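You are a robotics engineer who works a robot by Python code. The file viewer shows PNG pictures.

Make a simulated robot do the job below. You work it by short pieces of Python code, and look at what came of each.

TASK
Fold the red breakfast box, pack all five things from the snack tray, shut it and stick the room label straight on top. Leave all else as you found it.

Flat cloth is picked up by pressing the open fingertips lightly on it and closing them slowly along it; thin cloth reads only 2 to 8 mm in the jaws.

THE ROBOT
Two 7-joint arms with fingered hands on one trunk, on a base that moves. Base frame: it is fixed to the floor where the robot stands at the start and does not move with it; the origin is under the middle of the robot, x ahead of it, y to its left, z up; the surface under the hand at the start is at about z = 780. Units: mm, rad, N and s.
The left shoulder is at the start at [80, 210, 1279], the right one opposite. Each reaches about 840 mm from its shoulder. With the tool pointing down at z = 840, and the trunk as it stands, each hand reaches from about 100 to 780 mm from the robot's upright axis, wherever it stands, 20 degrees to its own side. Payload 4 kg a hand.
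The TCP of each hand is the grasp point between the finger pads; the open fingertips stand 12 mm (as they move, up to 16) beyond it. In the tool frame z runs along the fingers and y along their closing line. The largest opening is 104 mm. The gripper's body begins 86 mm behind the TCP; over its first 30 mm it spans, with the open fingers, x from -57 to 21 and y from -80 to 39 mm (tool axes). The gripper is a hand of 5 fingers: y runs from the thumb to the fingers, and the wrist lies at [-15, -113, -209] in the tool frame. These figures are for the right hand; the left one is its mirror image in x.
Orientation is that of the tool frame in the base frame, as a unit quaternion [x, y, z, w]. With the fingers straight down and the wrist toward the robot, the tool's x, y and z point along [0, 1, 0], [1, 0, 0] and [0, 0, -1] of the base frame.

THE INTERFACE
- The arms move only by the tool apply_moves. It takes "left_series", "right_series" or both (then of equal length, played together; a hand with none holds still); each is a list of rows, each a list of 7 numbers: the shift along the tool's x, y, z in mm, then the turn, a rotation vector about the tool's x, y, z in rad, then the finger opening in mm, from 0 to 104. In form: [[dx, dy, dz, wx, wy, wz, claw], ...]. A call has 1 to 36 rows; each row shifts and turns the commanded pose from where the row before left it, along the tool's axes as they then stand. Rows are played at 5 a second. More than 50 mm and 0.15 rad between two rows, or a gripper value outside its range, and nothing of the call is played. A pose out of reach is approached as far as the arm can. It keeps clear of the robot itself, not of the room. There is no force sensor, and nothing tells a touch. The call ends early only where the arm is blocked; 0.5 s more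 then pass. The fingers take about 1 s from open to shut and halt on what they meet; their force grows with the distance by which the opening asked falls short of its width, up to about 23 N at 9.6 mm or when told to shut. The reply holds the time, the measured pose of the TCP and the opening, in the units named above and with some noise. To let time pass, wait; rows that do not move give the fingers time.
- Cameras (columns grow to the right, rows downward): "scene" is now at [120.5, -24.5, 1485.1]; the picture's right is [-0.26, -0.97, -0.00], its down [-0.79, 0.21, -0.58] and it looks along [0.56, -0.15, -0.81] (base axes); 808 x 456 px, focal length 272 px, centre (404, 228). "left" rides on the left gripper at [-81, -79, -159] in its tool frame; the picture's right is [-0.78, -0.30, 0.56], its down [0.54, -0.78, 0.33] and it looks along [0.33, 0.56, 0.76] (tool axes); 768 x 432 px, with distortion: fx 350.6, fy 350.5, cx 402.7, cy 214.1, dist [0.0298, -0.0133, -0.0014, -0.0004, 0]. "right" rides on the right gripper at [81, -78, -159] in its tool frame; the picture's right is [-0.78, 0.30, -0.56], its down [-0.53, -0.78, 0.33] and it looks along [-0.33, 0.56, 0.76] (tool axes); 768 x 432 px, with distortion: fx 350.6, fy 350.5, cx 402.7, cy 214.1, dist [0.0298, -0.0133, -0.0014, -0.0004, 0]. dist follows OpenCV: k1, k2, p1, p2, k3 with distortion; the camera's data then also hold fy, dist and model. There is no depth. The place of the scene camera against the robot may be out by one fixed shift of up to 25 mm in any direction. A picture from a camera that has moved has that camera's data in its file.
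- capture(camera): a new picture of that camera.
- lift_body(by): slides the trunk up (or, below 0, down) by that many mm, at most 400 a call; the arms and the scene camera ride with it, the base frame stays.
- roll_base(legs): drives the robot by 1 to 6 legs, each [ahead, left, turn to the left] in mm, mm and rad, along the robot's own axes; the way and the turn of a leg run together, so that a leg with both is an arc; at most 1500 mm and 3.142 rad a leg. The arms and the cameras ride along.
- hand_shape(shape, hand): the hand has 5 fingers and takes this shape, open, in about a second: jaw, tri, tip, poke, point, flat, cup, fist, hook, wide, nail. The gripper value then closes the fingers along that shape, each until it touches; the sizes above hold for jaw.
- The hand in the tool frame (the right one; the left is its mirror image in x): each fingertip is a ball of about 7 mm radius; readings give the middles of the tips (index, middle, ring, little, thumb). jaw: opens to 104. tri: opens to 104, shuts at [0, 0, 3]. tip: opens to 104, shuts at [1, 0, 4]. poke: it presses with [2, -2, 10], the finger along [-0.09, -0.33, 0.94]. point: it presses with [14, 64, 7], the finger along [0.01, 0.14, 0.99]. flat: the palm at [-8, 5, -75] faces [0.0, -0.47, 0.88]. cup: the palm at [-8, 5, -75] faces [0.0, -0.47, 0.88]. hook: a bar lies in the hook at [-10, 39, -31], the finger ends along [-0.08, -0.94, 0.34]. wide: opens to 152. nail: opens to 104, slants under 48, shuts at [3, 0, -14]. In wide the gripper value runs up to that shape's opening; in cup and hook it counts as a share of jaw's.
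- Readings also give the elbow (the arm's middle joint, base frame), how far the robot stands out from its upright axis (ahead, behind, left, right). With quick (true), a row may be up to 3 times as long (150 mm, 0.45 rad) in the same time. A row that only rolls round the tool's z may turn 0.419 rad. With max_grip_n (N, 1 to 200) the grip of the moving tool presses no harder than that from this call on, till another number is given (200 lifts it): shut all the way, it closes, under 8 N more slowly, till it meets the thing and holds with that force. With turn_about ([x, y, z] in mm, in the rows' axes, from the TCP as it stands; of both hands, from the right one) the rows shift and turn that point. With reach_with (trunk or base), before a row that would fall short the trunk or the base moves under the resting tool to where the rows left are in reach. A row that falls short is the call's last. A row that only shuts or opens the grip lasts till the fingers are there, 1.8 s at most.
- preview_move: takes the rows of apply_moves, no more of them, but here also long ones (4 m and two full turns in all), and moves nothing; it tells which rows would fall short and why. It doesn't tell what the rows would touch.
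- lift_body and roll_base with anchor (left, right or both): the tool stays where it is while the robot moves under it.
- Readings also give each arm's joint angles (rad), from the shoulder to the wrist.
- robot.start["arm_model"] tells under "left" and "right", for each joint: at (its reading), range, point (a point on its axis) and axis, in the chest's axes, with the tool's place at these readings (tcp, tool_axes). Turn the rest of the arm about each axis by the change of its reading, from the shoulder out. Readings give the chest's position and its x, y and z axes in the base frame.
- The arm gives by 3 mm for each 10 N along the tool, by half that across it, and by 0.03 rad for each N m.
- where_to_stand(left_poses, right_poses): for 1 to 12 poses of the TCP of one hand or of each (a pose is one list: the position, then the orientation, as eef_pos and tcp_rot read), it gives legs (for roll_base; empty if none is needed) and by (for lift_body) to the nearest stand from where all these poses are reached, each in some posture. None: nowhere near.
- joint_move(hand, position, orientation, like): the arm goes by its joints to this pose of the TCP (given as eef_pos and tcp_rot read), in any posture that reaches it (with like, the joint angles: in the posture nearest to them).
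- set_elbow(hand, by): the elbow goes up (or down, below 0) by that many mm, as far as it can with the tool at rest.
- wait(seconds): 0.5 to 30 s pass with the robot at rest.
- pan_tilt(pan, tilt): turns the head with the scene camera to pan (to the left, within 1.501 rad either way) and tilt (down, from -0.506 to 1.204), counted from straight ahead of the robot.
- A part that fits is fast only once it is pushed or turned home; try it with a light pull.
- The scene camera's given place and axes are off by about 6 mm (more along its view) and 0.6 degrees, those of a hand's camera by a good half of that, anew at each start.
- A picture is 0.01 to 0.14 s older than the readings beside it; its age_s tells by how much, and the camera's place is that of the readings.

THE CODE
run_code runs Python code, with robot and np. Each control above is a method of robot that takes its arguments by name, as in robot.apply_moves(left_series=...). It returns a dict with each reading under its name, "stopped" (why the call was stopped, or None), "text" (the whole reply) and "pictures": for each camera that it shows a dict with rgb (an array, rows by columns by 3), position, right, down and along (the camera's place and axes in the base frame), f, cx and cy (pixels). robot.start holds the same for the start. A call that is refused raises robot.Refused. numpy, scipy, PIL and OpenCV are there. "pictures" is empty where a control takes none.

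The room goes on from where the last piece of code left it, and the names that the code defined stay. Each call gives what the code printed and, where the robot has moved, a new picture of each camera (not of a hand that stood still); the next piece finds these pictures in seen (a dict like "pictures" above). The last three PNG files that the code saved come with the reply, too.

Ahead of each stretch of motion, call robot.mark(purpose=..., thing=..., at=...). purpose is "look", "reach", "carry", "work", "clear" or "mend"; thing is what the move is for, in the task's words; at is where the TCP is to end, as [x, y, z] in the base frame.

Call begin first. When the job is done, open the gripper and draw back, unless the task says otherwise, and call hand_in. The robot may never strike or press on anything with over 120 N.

Request:
begin()

```text
The code runs in /workdir/runs/start0.
time_s: 0.0
left_eef_pos: [521.6, 391.6, 1028.7]
left_tcp_rot: [0.707, 0.707, 0.0, -0.001]
left_finger_gap: 103.5
left_shape: jaw
left_fingertips: [[-6.1, 58.3, 2.9], [10.8, 59.7, 4.1], [28.2, 59.6, -0.1], [42.7, 57.7, -18.3], [0.2, -58.8, 1.8]]
left_joint angles: [0.768, 0.672, -0.307, 1.628, 0.464, -1.648, -0.279]
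left_elbow: [198.3, 333.4, 1030.6]
right_eef_pos: [294.4, -636.5, 1032.2]
right_tcp_rot: [0.707, 0.707, -0.001, -0.001]
right_finger_gap: 103.5
right_shape: jaw
right_fingertips: [[6.1, 58.3, 3.1], [-11.1, 59.1, 3.8], [-28.4, 58.8, 0.3], [-43.0, 56.5, -18.8], [-0.2, -58.8, 1.7]]
right_joint angles: [1.51, 0.857, -0.262, 1.302, 0.853, -1.815, -0.958]
right_elbow: [84.9, -425.2, 1067.9]
trunk travel left (down, up): [-654.0, 186.0]
robot x, y, heading: [0.9, -0.1, -0.001]
stands out: [597.0, 270.0, 454.0, 701.0]
chest position: [3.1, -1.3, 1278.2]
chest axes: [[1.0, 0.0, -0.0018], [0.0, 1.0, 0.0007], [0.0018, -0.0007, 1.0]]
head pan, tilt: [-0.262, 0.948]
at 0 s; pictures: scene, right, left
```

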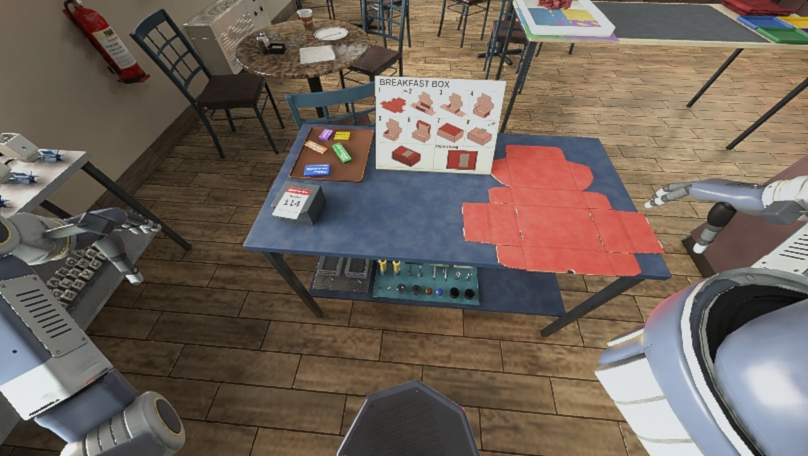

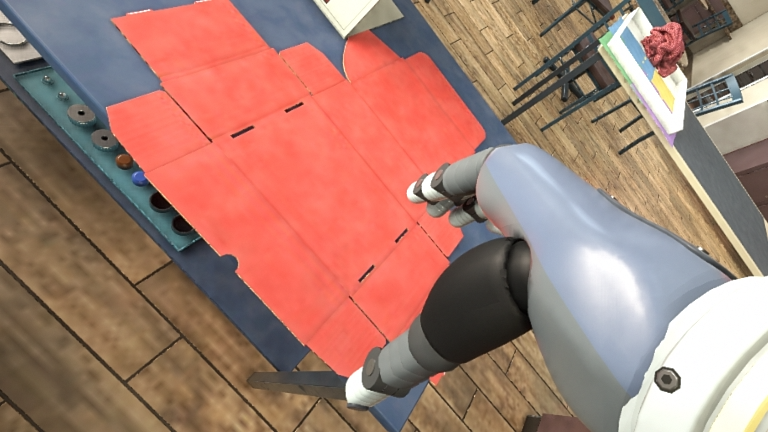

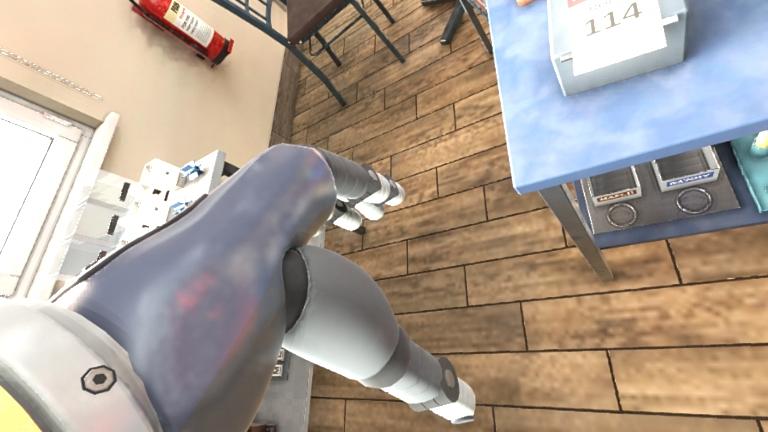

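```python
import cv2, json
from PIL import Image
st=robot.start
print(st.keys())
for k,p in st['pictures'].items():
    print(k,{a:(b if a!='rgb' else b.shape) for a,b in p.items()})
print(st['arm_model'])
def crop(img,x0,y0,x1,y1,s,name):
    c=img[y0:y1,x0:x1]
    Image.fromarray(cv2.resize(c,None,fx=s,fy=s,interpolation=cv2.INTER_CUBIC)).save(name)
im=st['pictures']['scene']['rgb']
crop(im,365,65,515,185,8,'a.png')
crop(im,440,130,690,290,6,'b.png')
crop(im,240,110,390,260,7,'c.png')
```

```text
dict_keys(['stopped', 'text', 'time_s', 'left_eef_pos', 'left_tcp_rot', 'left_finger_gap', 'left_shape', 'left_fingertips', 'left_joint angles', 'left_elbow', 'right_eef_pos', 'right_tcp_rot', 'right_finger_gap', 'right_shape', 'right_fingertips', 'right_joint angles', 'right_elbow', 'trunk travel left (down, up)', 'robot x, y, heading', 'stands out', 'chest position', 'chest axes', 'head pan, tilt', 'pictures', 'arm_model'])
scene {'position': array([ 120.5,  -24.5, 1485.1]), 'right': array([-2.585e-01, -9.660e-01, -2.000e-04]), 'down': array([-0.7857,  0.2103, -0.5818]), 'along': array([ 0.5621, -0.1503, -0.8133]), 'f': 271.9, 'cx': 404.0, 'cy': 228.0, 'age_s': 0.023, 'rgb': (456, 808, 3)}
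right {'position': array([ 216.9, -555.4, 1192.4]), 'right': array([ 0.2981, -0.7759,  0.556 ]), 'down': array([-0.7774, -0.5353, -0.3303]), 'along': array([ 0.5539, -0.3337, -0.7627]), 'f': 350.6, 'cx': 402.7, 'cy': 214.1, 'fy': 350.5, 'dist': array([ 0.0298, -0.0133, -0.0014, -0.0004,  0.    ]), 'model': 'radial', 'age_s': 0.017, 'rgb': (432, 768, 3)}
left {'position': array([ 443. ,  311.1, 1187.9]), 'right': array([-0.2972, -0.7753, -0.5573]), 'down': array([-0.7765,  0.5359, -0.3315]), 'along': array([ 0.5557,  0.3342, -0.7613]), 'f': 350.6, 'cx': 402.7, 'cy': 214.1, 'fy': 350.5, 'dist': array([ 0.0298, -0.0133, -0.0014, -0.0004,  0.    ]), 'model': 'radial', 'age_s': 0.029, 'rgb': (432, 768, 3)}
{'left': {'at': [0.76794, 0.67282, -0.307, 1.62857, 0.46461, -1.64707, -0.27943], 'range': [[-1.8675, 1.8675], [-1.15192, 2.16421], [-2.56563, 2.56563], [0.03491, 2.56563], [-2.86234, 2.86234], [-2.00713, 2.00713], [-3.00197, 3.00197]], 'point': [[77.5, 210.9, 70.1], [77.7, 210.8, 0.1], [118.1, 249.7, -70.2], [197.7, 334.5, -246.3], [256.7, 352.0, -170.0], [403.2, 408.2, -39.5], [445.5, 408.1, -95.3]], 'axis': [[-0.0018, 0.0007, 1.0], [0.6946, -0.7194, 0.0017], [-0.4497, -0.4324, 0.7815], [0.4925, -0.85, -0.1868], [-0.7178, -0.2754, -0.6394], [0.2198, -0.9611, 0.1672], [-0.6039, 0.0005, 0.797]], 'slides': [False, False, False, False, False, False, False], 'tcp': [517.2, 393.0, -248.4], 'tool_axes': [[0.0, 1.0, -0.0007], [1.0, 0.0, 0.0027], [0.0027, -0.0007, -1.0]]}, 'right': {'at': [1.50919, 0.85696, -0.2625, 1.30132, 0.85312, -1.81532, -0.95801], 'range': [[-1.8675, 1.8675], [-1.15192, 2.16421], [-2.56563, 2.56563], [0.03491, 2.56563], [-2.86234, 2.86234], [-2.00713, 2.00713], [-3.00197, 3.00197]], 'point': [[77.5, -209.1, 70.4], [77.7, -209.2, 0.4], [82.0, -277.1, -58.5],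 [86.0, -423.3, -210.5], [115.4, -488.2, -143.0], [176.3, -650.1, -34.8], [218.5, -650.1, -90.6]], 'axis': [[0.0018, -0.0007, -1.0], [-0.9981, -0.0616, -0.0018], [0.0477, -0.7549, -0.6541], [-0.9538, -0.2289, 0.1945], [0.2986, -0.7934, 0.5305], [-0.652, -0.5755, -0.4936], [0.6039, -0.0006, -0.7971]], 'slides': [False, False, False, False, False, False, False], 'tcp': [290.3, -635.2, -243.8], 'tool_axes': [[0.0001, 1.0, -0.0006], [1.0, -0.0001, 0.0026], [0.0026, -0.0006, -1.0]]}}
at 0 s; pictures: a.png, b.png, c.png
```

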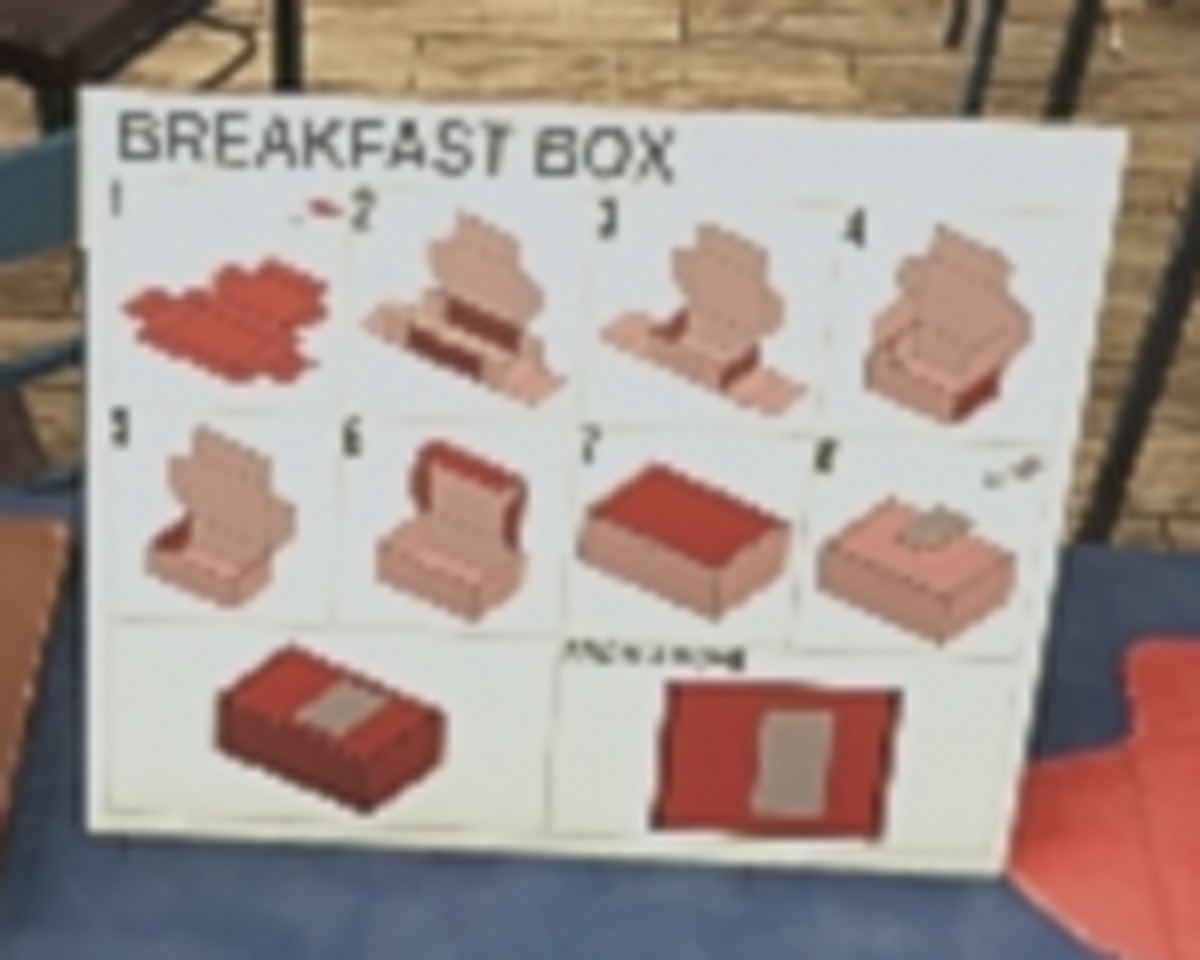

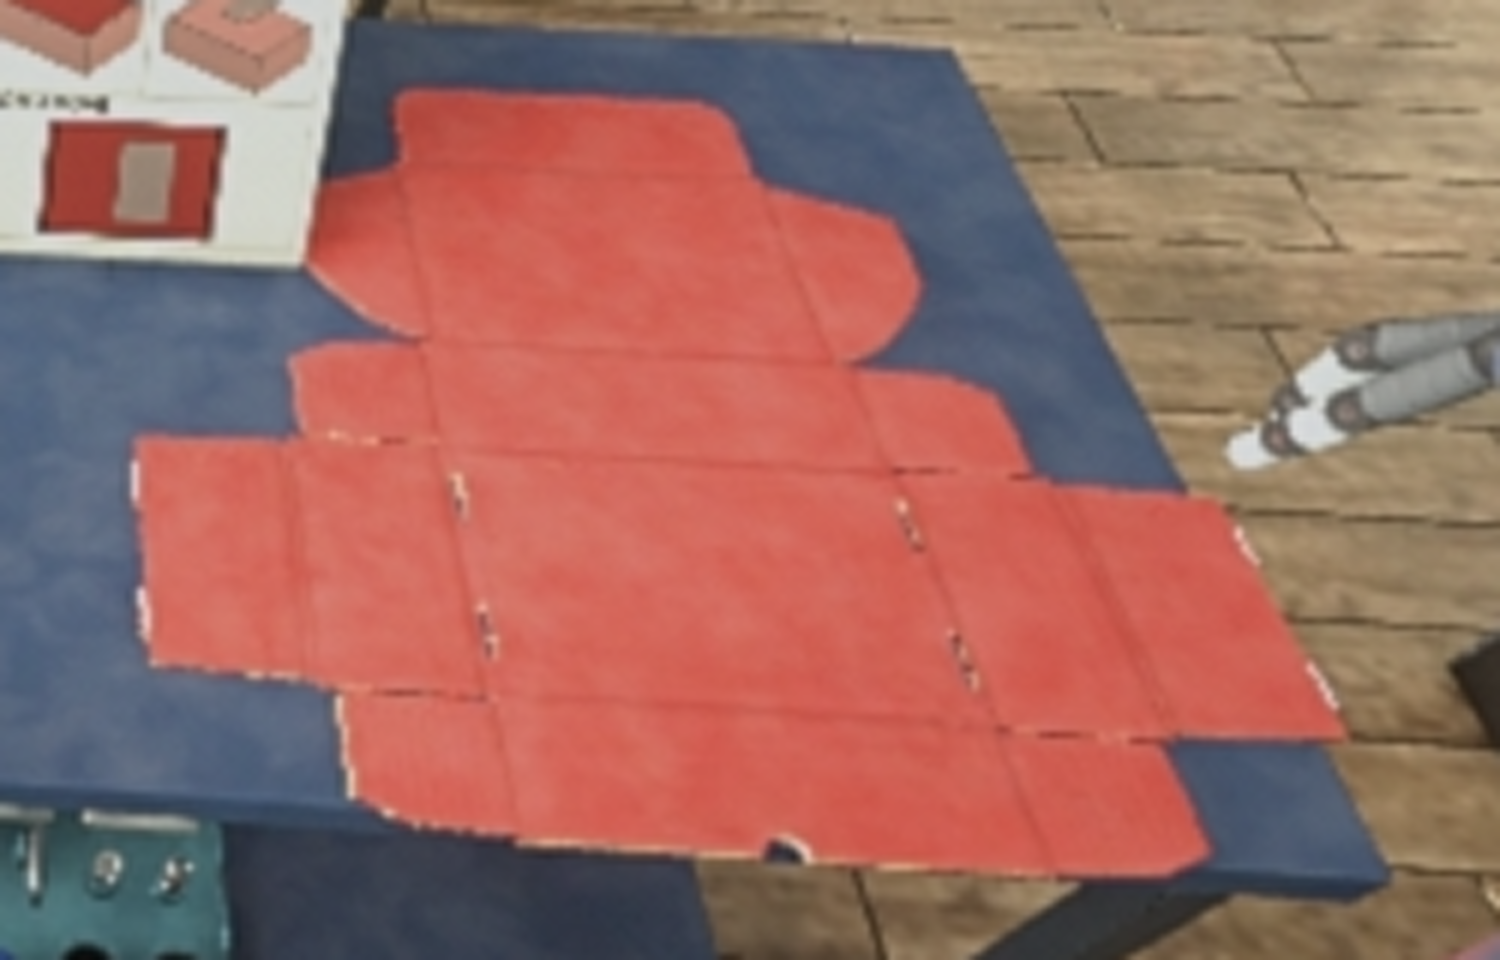

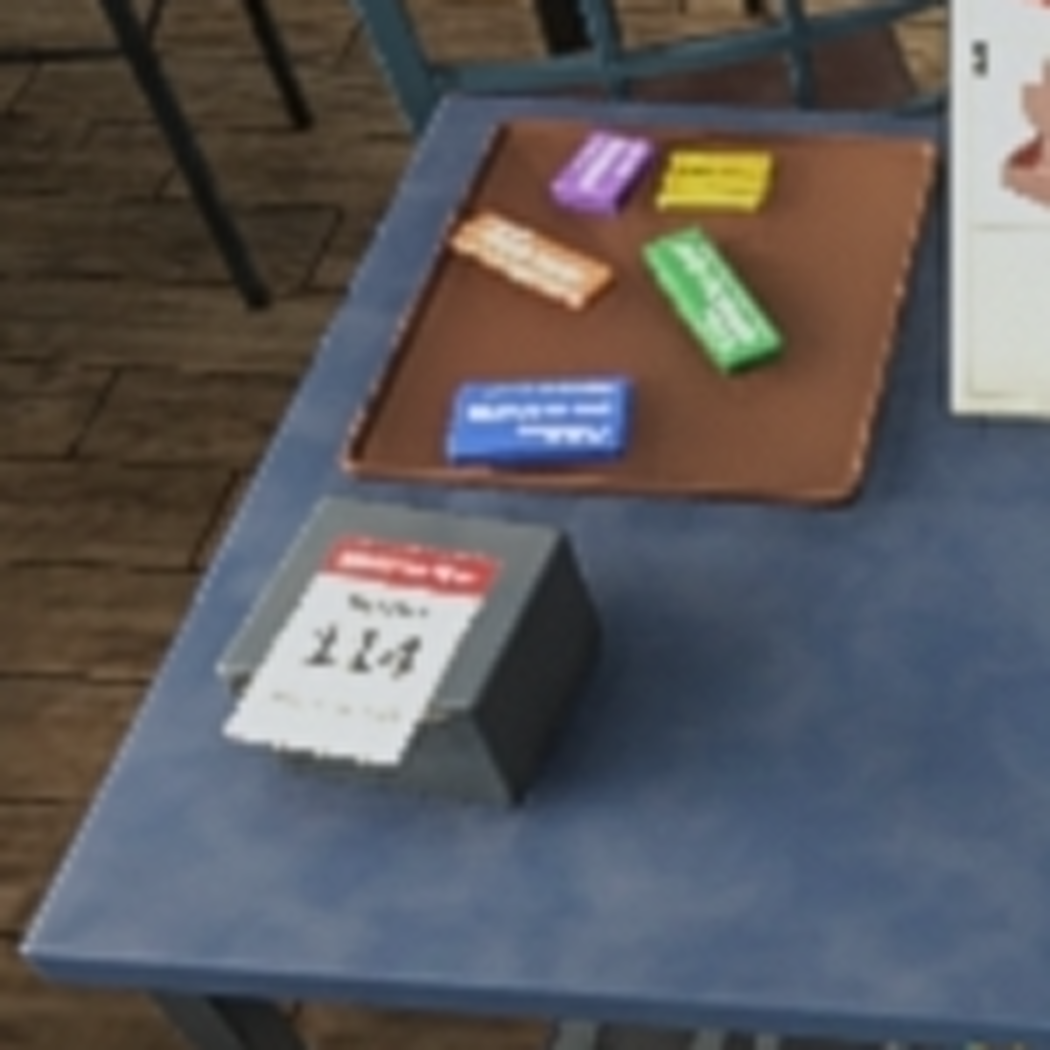

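```python
from scipy.spatial.transform import Rotation as Rot
from PIL import ImageDraw
def camK(p):
    return np.array([[p['f'],0,p['cx']],[0,p.get('fy',p['f']),p['cy']],[0,0,1.]]), np.array(p.get('dist',np.zeros(5)),float)
def camR(p):
    R=np.array([p['right'],p['down'],p['along']],float)
    u,s,vt=np.linalg.svd(R); return u@vt
def proj(p,P):
    P=np.atleast_2d(np.array(P,float)); K,d=camK(p)
    X=(P-p['position'])@camR(p).T
    z=np.maximum(X[:,2],1e-3)
    x=X[:,0]/z;y=X[:,1]/z
    r2=x*x+y*y; r2c=np.minimum(r2,3.0)
    k=1+d[0]*r2c+d[1]*r2c**2+d[4]*r2c**3
    xd=x*k+2*d[2]*x*y+d[3]*(r2+2*x*x); yd=y*k+d[2]*(r2+2*y*y)+2*d[3]*x*y
    return np.stack([K[0,0]*xd+K[0,2],K[1,1]*yd+K[1,2]],1)
def ray(p,uv):
    K,d=camK(p)
    n=cv2.undistortPoints(np.array(uv,float).reshape(-1,1,2),K,d).reshape(-1,2)
    v=np.c_[n,np.ones(len(n))]@camR(p)
    return v/np.linalg.norm(v,axis=1)[:,None]
def back(p,uv,z):
    v=ray(p,uv); t=(z-p['position'][2])/v[:,2]
    return p['position']+v*t[:,None]
def tri(obs):
    A=np.zeros((3,3));b=np.zeros(3)
    for p,uv in obs:
        v=ray(p,[uv])[0];M=np.eye(3)-np.outer(v,v);A+=M;b+=M@p['position']
    X=np.linalg.solve(A,b)
    return X,[float(np.linalg.norm(np.cross(X-p['position'],ray(p,[uv])[0]))) for p,uv in obs]
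def topview(p,z,x0,x1,y0,y1,s,name=None,grid=50):
    # up = +x, left = +y
    H=int((x1-x0)*s);W=int((y1-y0)*s)
    xs=x1-(np.arange(H)+.5)/s; ys=y1-(np.arange(W)+.5)/s
    X,Y=np.meshgrid(xs,ys,indexing='ij')
    uv=proj(p,np.c_[X.ravel(),Y.ravel(),np.full(X.size,z)]).reshape(H,W,2).astype(np.float32)
    o=cv2.remap(p['rgb'],uv[...,0],uv[...,1],cv2.INTER_CUBIC)
    I=Image.fromarray(o);D=ImageDraw.Draw(I,'RGBA')
    if grid:
        for x in range(int(np.ceil(x0/grid))*grid,int(x1),grid):
            D.line([(0,(x1-x)*s),(W,(x1-x)*s)],fill=(255,255,255,70));D.text((2,(x1-x)*s),str(x),fill=(255,255,0))
        for y in range(int(np.ceil(y0/grid))*grid,int(y1),grid):
            D.line([((y1-y)*s,0),((y1-y)*s,H)],fill=(255,255,255,70));D.text(((y1-y)*s+2,2),str(y),fill=(255,255,0))
    if name:I.save(name)
    return I
P0=st['pictures']
topview(P0['scene'],780,250,1100,-1000,350,1.1,'a.png')
topview(P0['right'],780,250,1000,-950,-200,1.5,'b.png')
topview(P0['left'],780,450,1000,-200,350,1.5,'c.png')
```

```text
at 0 s; pictures: a.png, b.png, c.png
```

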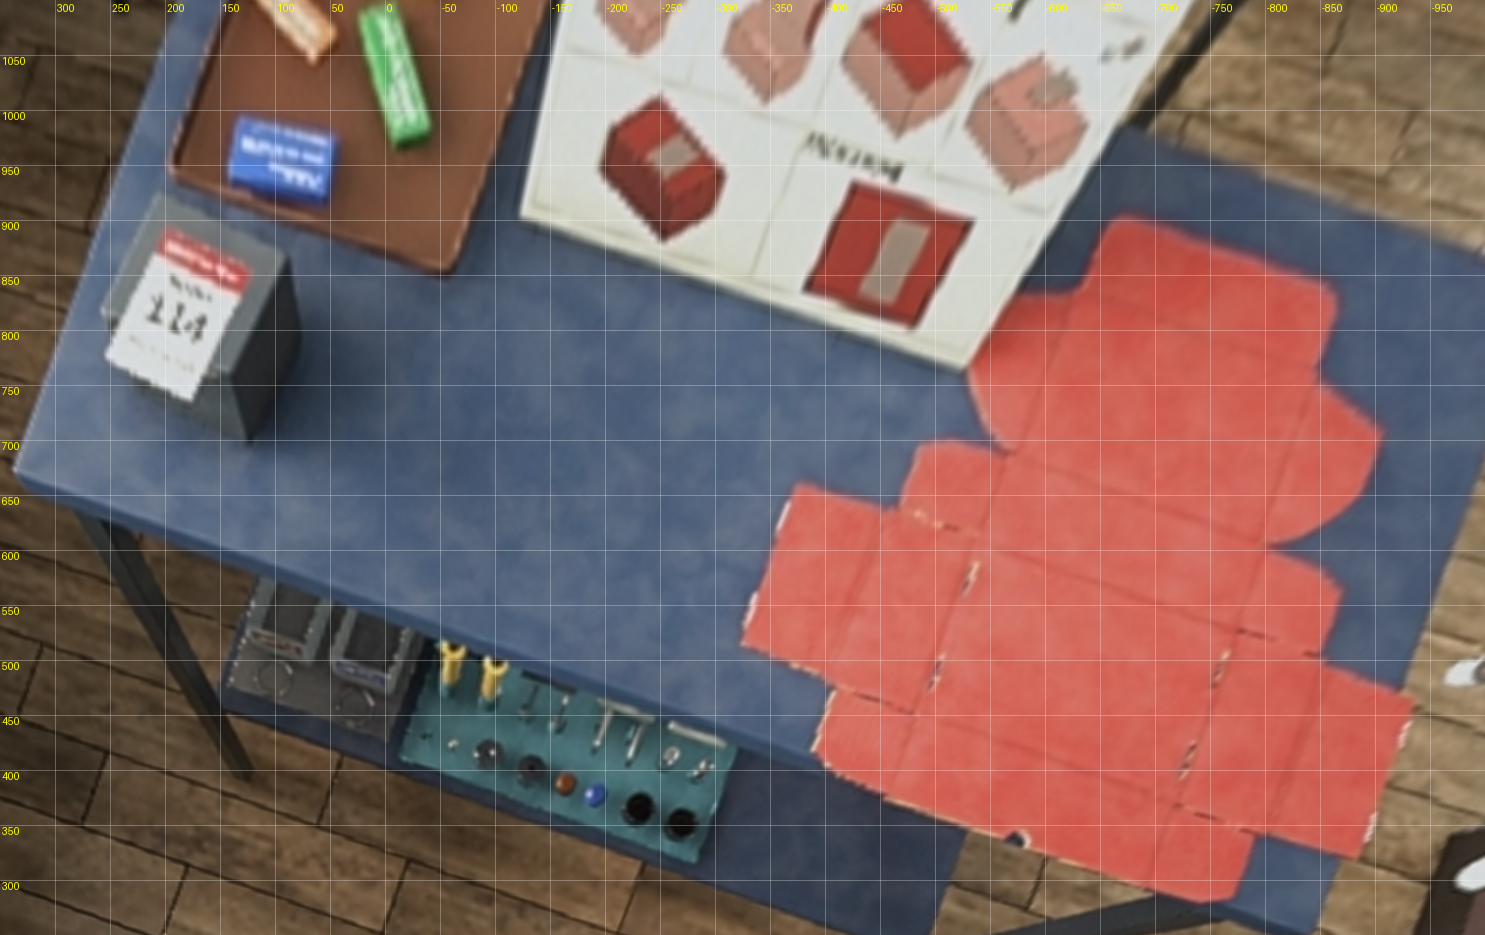

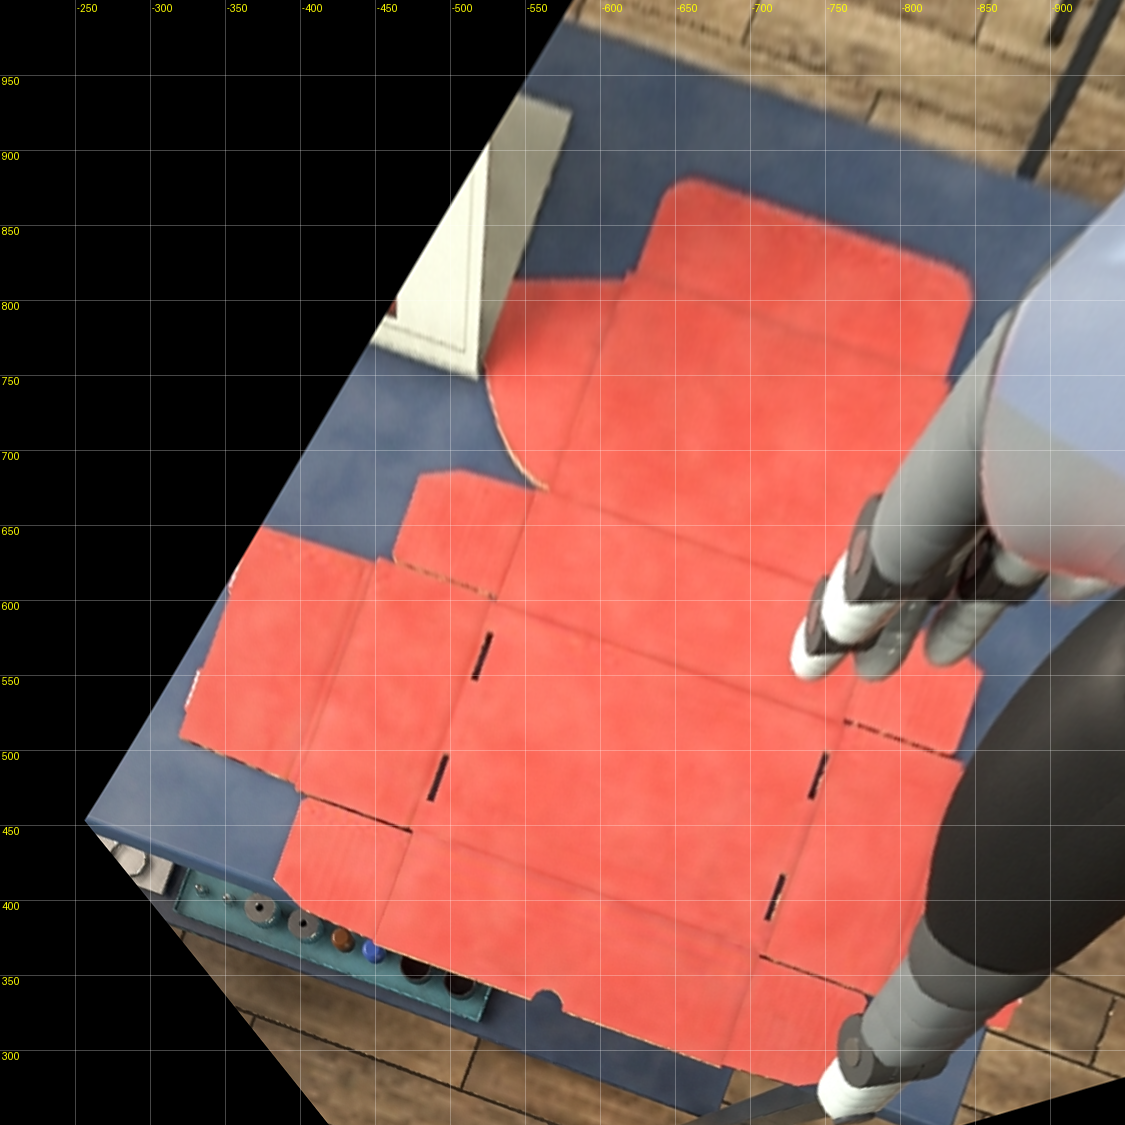

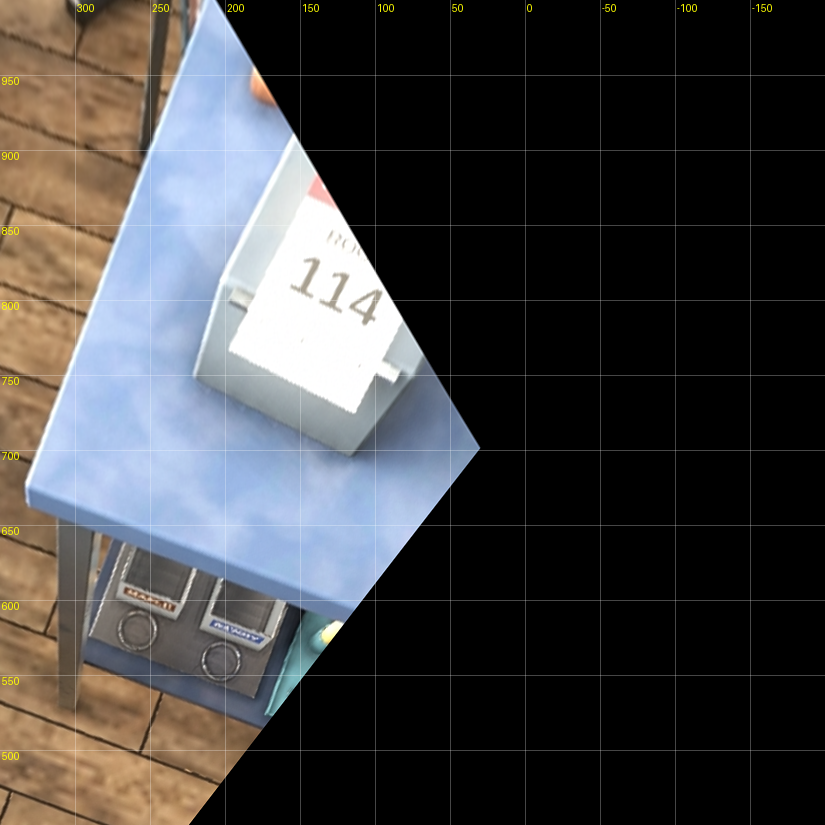

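```python
S=P0['scene'];Rr=P0['right']
print('brown thing',back(S,[(682,241),(700,275),(720,215)],0),back(S,[(682,241),(700,275),(720,215)],300))
print('base front',back(S,[(418,380),(367,396),(465,402)],250),back(S,[(418,380),(367,396),(465,402)],150))
print('legs',back(S,[(321,316),(545,335)],0))
topview(S,0,-300,1600,-2200,900,0.45,'a.png',grid=200)
crop(Rr['rgb'],90,0,500,400,3,'b.png')
crop(Rr['rgb'],270,0,430,110,8,'c.png')
```

```text
brown thing [[  579.86103063 -2015.51587313     0.        ]
 [  355.87360703 -1918.19229976     0.        ]
 [  686.09555113 -2449.65076301     0.        ]] [[  487.06707117 -1613.31752828   300.        ]
 [  308.32658521 -1535.65395896   300.        ]
 [  571.8415175  -1959.7543056    300.        ]]
base front [[ 239.35202865 -113.91835999  250.        ]
 [ 238.25770979   92.54531682  250.        ]
 [ 121.86803651 -266.58134883  250.        ]] [[ 248.97489551 -121.15812681  150.        ]
 [ 247.79197501  102.02190307  150.        ]
 [ 121.97879973 -286.18149042  150.        ]]
legs [[ 693.89633528  290.86563134    0.        ]
 [ 289.8384521  -834.3938213     0.        ]]
at 0 s; pictures: a.png, b.png, c.png
```

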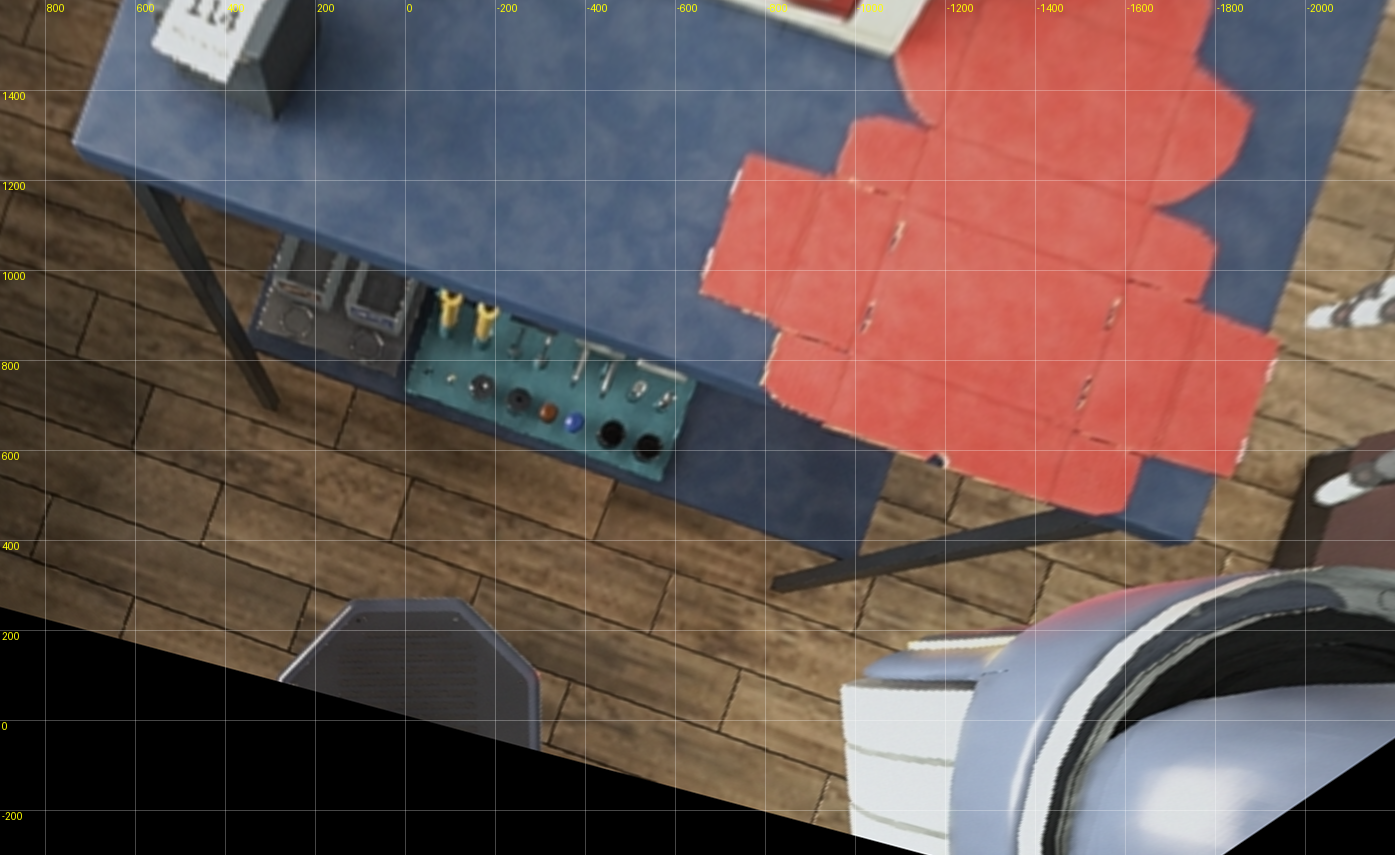

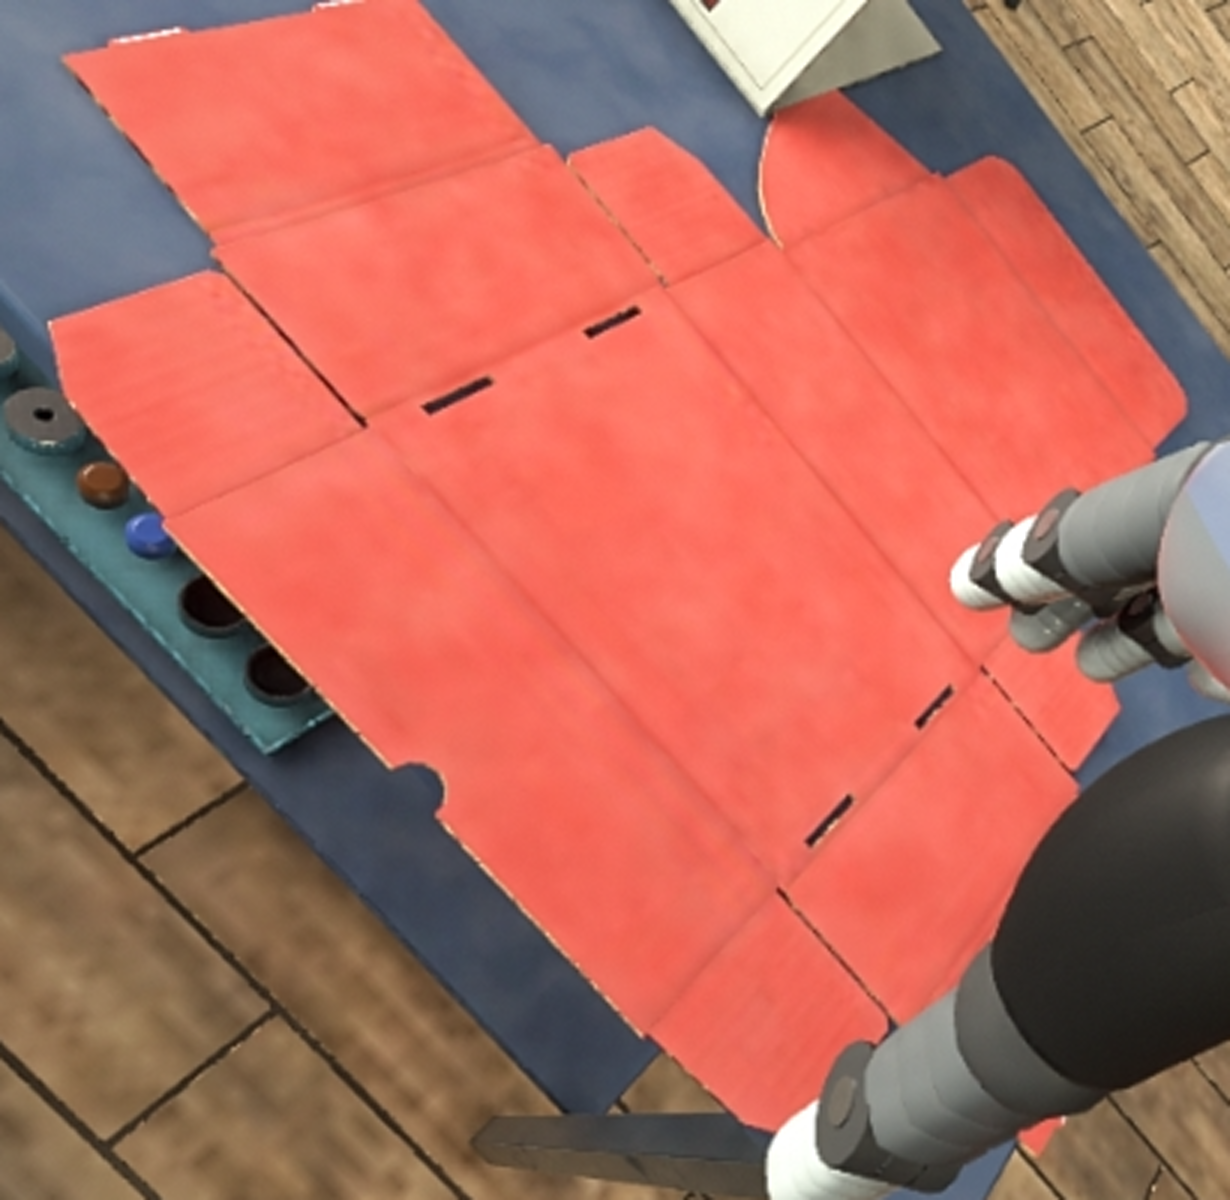

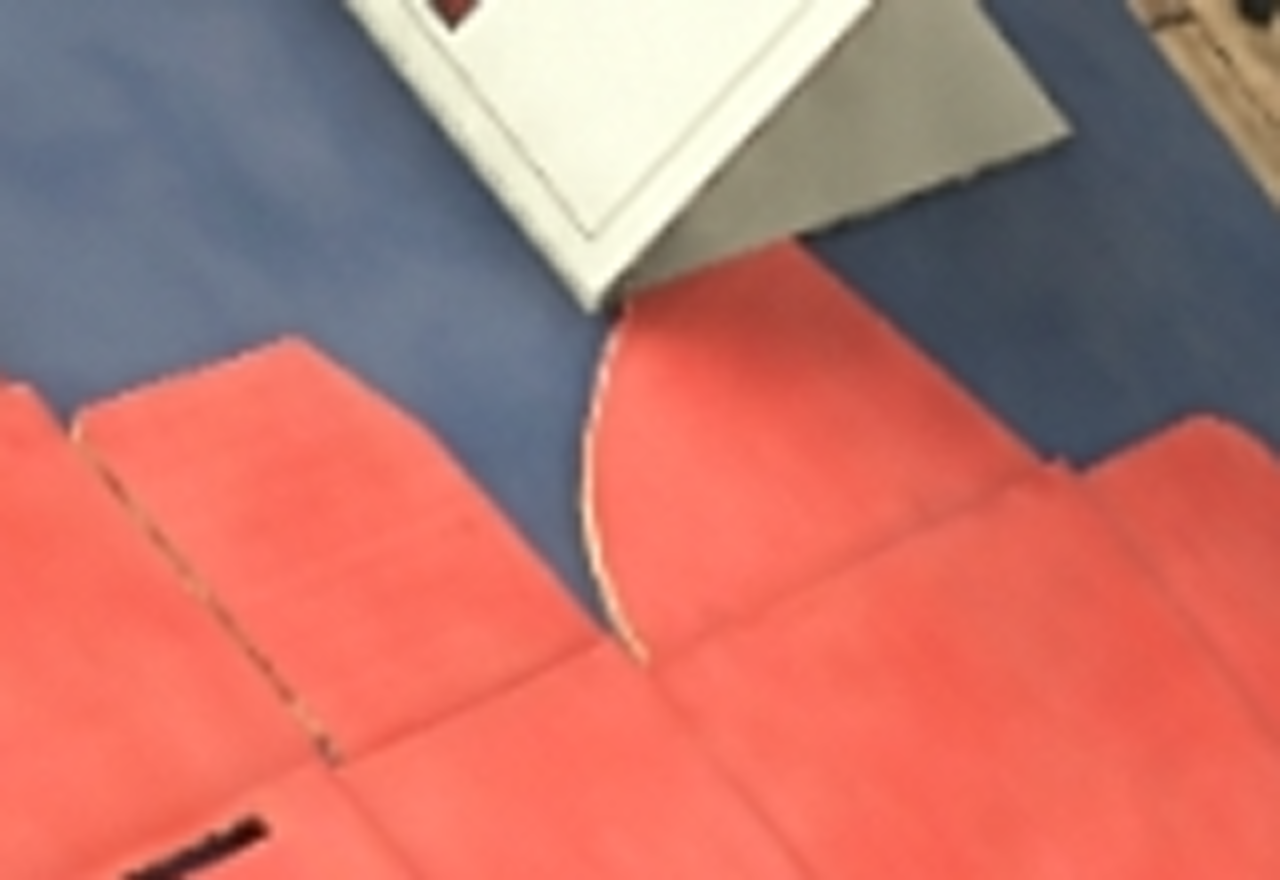

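```python
robot.mark(purpose="look",thing="floor on the way to the red breakfast box",at=[294,-636,1032])
r=robot.pan_tilt(pan=-1.35,tilt=1.1)
print(r['text'])
```

```text
time_s: 1.7
left_eef_pos: [521.7, 391.2, 1028.4]
left_tcp_rot: [0.707, 0.707, 0.0, -0.002]
left_finger_gap: 103.5
left_shape: jaw
left_fingertips: [[-6.1, 58.3, 2.9], [10.8, 59.7, 4.1], [28.2, 59.6, -0.1], [42.7, 57.7, -18.3], [0.2, -58.8, 1.8]]
left_joint angles: [0.766, 0.672, -0.307, 1.628, 0.463, -1.648, -0.279]
left_elbow: [198.3, 333.4, 1030.6]
right_eef_pos: [294.5, -636.9, 1032.4]
right_tcp_rot: [0.707, 0.707, 0.0, -0.001]
right_finger_gap: 103.5
right_shape: jaw
right_fingertips: [[6.1, 58.3, 3.1], [-11.1, 59.1, 3.8], [-28.4, 58.8, 0.3], [-43.0, 56.5, -18.8], [-0.2, -58.8, 1.7]]
right_joint angles: [1.508, 0.859, -0.264, 1.299, 0.853, -1.815, -0.958]
right_elbow: [90.3, -425.2, 1068.4]
trunk travel left (down, up): [-654.0, 186.0]
robot x, y, heading: [0.9, -0.1, -0.001]
stands out: [597.0, 270.0, 454.0, 701.0]
chest position: [3.1, -1.4, 1278.2]
chest axes: [[1.0, 0.0, -0.0018], [0.0, 1.0, 0.0007], [0.0018, -0.0007, 1.0]]
head pan, tilt: [-1.347, 1.098]
at 2 s; pictures: scene
```

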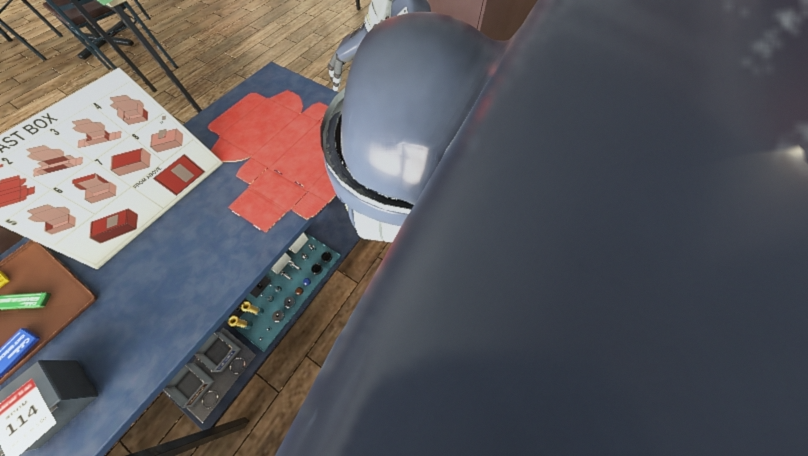

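```python
S1=seen['scene']
# table frame
TH=np.radians(-19.9); T0=np.array([482.5,-618.5,0.])
RT=Rot.from_euler('z',TH).as_matrix()
def W(u,v,z): return T0+RT@np.array([u,v,z],float)
def Tb(P): return (np.array(P,float)-T0)@RT
def planeview(p,O,ex,ey,w,h,s):
    a=(np.arange(int(w*s))+.5)/s;b=(np.arange(int(h*s))+.5)/s
    A,B=np.meshgrid(a,b)
    Pp=O+A[...,None]*ex+B[...,None]*ey
    uv=proj(p,Pp.reshape(-1,3)).reshape(*A.shape,2).astype(np.float32)
    return cv2.remap(p['rgb'],uv[...,0],uv[...,1],cv2.INTER_CUBIC)
bl=back(S,[(376,168.5),(490.5,174)],780);print(Tb(bl))
# top corners: same v as the bottom corners
for uv,v in zip([(375,76),(506,81)],Tb(bl)[:,1]):
    d=ray(S,[uv])[0]@RT;o=Tb(S['position']);t=(v-o[1])/d[1];print(o+t*d)
src=np.float32([[120,67],[222,163],[96,268]])
b1=back(S1,[(96,268),(222,163)],780);print(Tb(b1))
d=ray(S1,[(120,67)])[0]@RT;o=Tb(S1['position']);t=(Tb(b1)[1,1]-o[1])/d[1];tr=o+t*d;print(tr)
ex=b1[1]-b1[0];w=np.linalg.norm(ex);ex/=w
ey=b1[1]-W(*tr);h=np.linalg.norm(ey);ey/=h
Image.fromarray(planeview(S1,b1[0]-ey*h,ex,ey,w,h,3.2)).save('a.png')
```

```text
[[226.43560138 607.85821078 780.        ]
 [233.31958933 179.57149527 780.        ]]
[ 362.02506651  607.85821078 1053.75559733]
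[ 396.04196817  179.57149527 1039.16230573]
[[221.99436351 607.21247331 780.        ]
 [224.84413993 185.00087242 780.        ]]
[ 361.27701806  185.00087242 1051.14706228]
at 2 s; pictures: a.png
```

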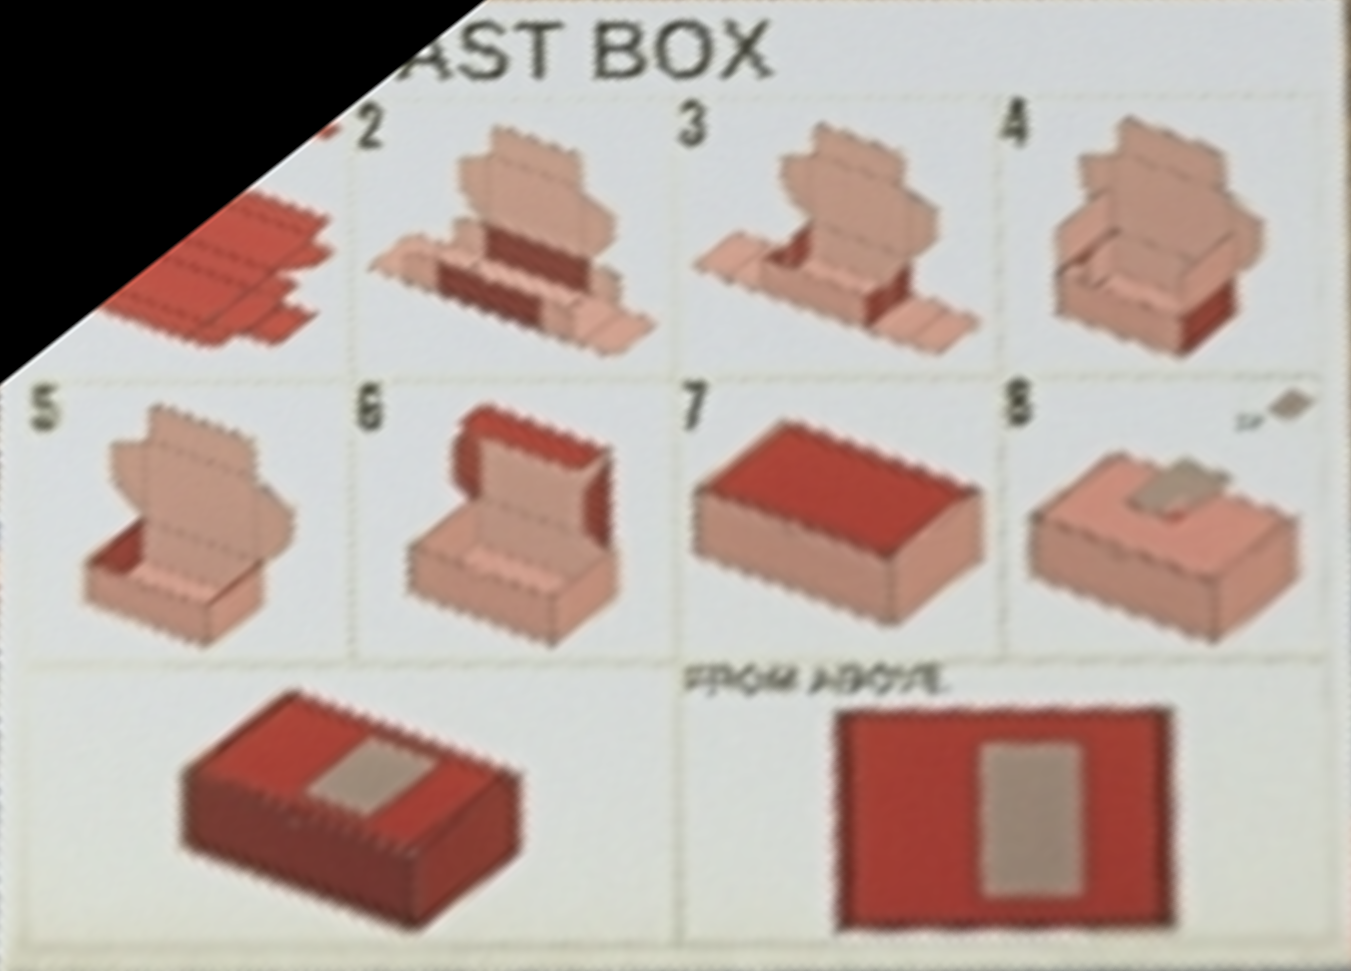

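```python
def leg_to(r,target_xy,heading):
    x,y,h=r['robot x, y, heading']
    d=np.array(target_xy[:2])-[x,y]
    d=np.array([[np.cos(h),np.sin(h)],[-np.sin(h),np.cos(h)]])@d
    t=heading-h
    if abs(t)<1e-4: return [float(d[0]),float(d[1]),float(t)]
    M=np.array([[np.sin(t),-(1-np.cos(t))],[1-np.cos(t),np.sin(t)]])/t
    a=np.linalg.solve(M,d);return [float(a[0]),float(a[1]),float(t)]
tg=W(-570,-130,0)
leg=leg_to(r,tg,TH);print(tg,leg)
robot.mark(purpose="reach",thing="red breakfast box",at=[294,-636,1032])
r=robot.pan_tilt(pan=0,tilt=1.0)
r=robot.roll_base(legs=[leg],anchor="right")
print(r['text'])
```

```text
[ -97.71357392 -546.72111289    0.        ] [-2.414694141396975, -558.2254239434399, -0.34632052114687156]
time_s: 15.1
left_eef_pos: [526.2, -347.2, 1027.8]
left_tcp_rot: [0.818, 0.575, -0.001, 0.001]
left_finger_gap: 103.5
left_shape: jaw
left_fingertips: [[-6.1, 58.3, 2.9], [10.8, 59.7, 4.1], [28.2, 59.6, -0.1], [42.7, 57.7, -18.3], [0.2, -58.8, 1.8]]
left_joint angles: [0.768, 0.674, -0.307, 1.632, 0.464, -1.651, -0.279]
left_elbow: [204.4, -295.4, 1032.8]
right_eef_pos: [295.5, -629.0, 1033.1]
right_tcp_rot: [0.706, 0.708, -0.001, 0.0]
right_finger_gap: 103.5
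right_shape: jaw
right_fingertips: [[6.1, 58.3, 3.1], [-11.1, 59.1, 3.8], [-28.4, 58.8, 0.3], [-43.0, 56.5, -18.8], [-0.2, -58.8, 1.7]]
right_joint angles: [-0.026, 0.688, -0.937, 1.965, 0.169, -1.845, 0.74]
right_elbow: [77.1, -838.3, 1039.5]
trunk travel left (down, up): [-653.0, 187.0]
robot x, y, heading: [-95.8, -541.7, -0.347]
stands out: [597.0, 270.0, 456.0, 294.0]
chest position: [-93.7, -541.2, 1277.9]
chest axes: [[0.9415, -0.3371, -0.0024], [0.3371, 0.9415, -0.0011], [0.0026, 0.0003, 1.0]]
head pan, tilt: [0.0, 1.0]
at 15 s; pictures: scene, right, left
```

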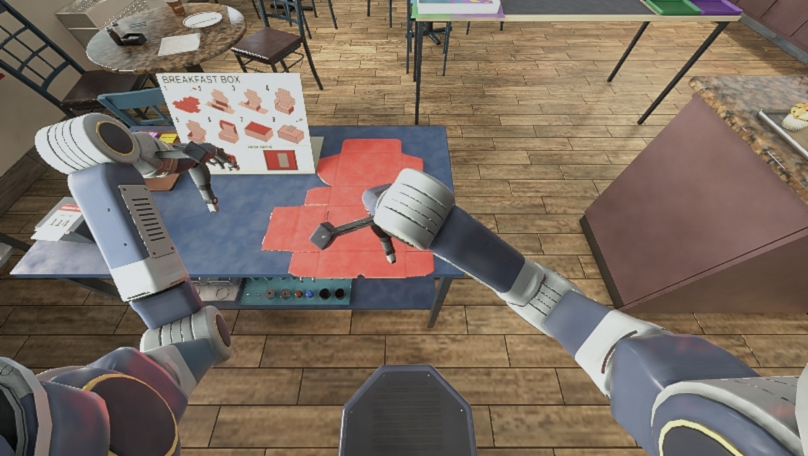

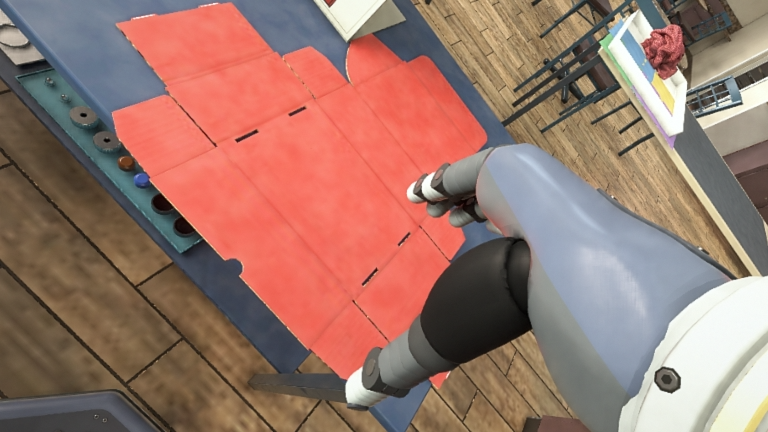

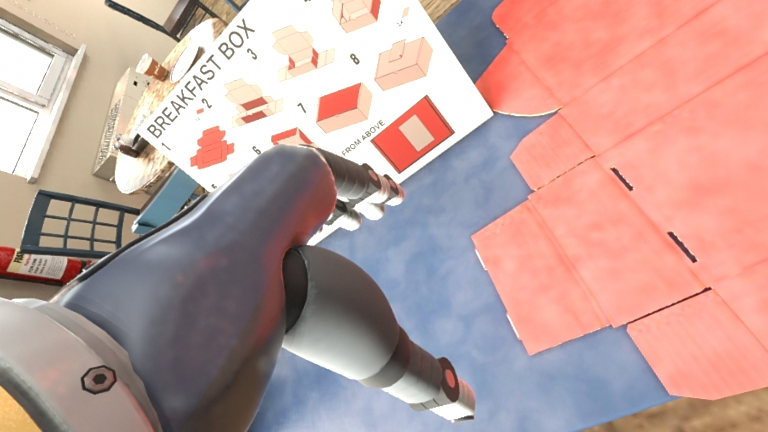

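```python
P1={k:v for k,v in seen.items()}
def tview(p,z,u0,u1,v0,v1,s,name=None,grid=50):
    H=int((u1-u0)*s);Wd=int((v1-v0)*s)
    us=u1-(np.arange(H)+.5)/s; vs=v1-(np.arange(Wd)+.5)/s
    U,V=np.meshgrid(us,vs,indexing='ij')
    Pp=T0+np.c_[U.ravel(),V.ravel(),np.full(U.size,z)]@RT.T
    uv=proj(p,Pp).reshape(H,Wd,2).astype(np.float32)
    o=cv2.remap(p['rgb'],uv[...,0],uv[...,1],cv2.INTER_CUBIC)
    I=Image.fromarray(o);D=ImageDraw.Draw(I,'RGBA')
    if grid:
        for x in range(int(np.ceil(u0/grid))*grid,int(u1),grid):
            D.line([(0,(u1-x)*s),(Wd,(u1-x)*s)],fill=(255,255,255,60));D.text((2,(u1-x)*s),str(x),fill=(255,255,0))
        for y in range(int(np.ceil(v0/grid))*grid,int(v1),grid):
            D.line([((v1-y)*s,0),((v1-y)*s,H)],fill=(255,255,255,60));D.text(((v1-y)*s+2,2),str(y),fill=(255,255,0))
    if name:I.save(name)
    return I
def darkblobs(p,box,thr):
    x0,y0,x1,y1=box;c=p['rgb'][y0:y1,x0:x1,0].astype(float)
    w=np.clip(thr-c,0,None);yy,xx=np.mgrid[y0:y1,x0:x1]
    return np.array([(w*xx).sum()/w.sum(),(w*yy).sum()/w.sum()])
a1=darkblobs(P1['right'],(230,125,262,146),200);a2=darkblobs(P1['right'],(284,102,312,120),200)
b1=darkblobs(P1['left'],(664,228,702,268),200);b2=darkblobs(P1['left'],(606,163,638,196),200)
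print(a1,a2,b1,b2)
for a,b in((a1,b1),(a2,b2)):
    for off in (0,0.5):
        X,e=tri([(P1['right'],a+off),(P1['left'],b+off)]);print(Tb(X),e)
tview(P1['right'],782,-200,420,-330,330,2,'a.png')
tview(P1['left'],782,-200,420,-130,430,2,'b.png')
```

```text
[246.19497926 135.58887352] [296.74097247 110.90132285] [682.13626958 246.74176766] [621.7616  178.69696]
[-48.39662328 115.51450246 789.1764055 ] [0.5237046120356429, 0.5237046120357666]
[-48.46203949 115.11139969 788.63616202] [0.9842828363917069, 0.984282836391563]
[ 36.83349456 115.6104104  788.52851098] [0.10391921910509003, 0.10391921910500912]
[ 36.86548785 115.13521253 787.86622847] [0.4428210754542262, 0.44282107545433724]
at 15 s; pictures: a.png, b.png
```

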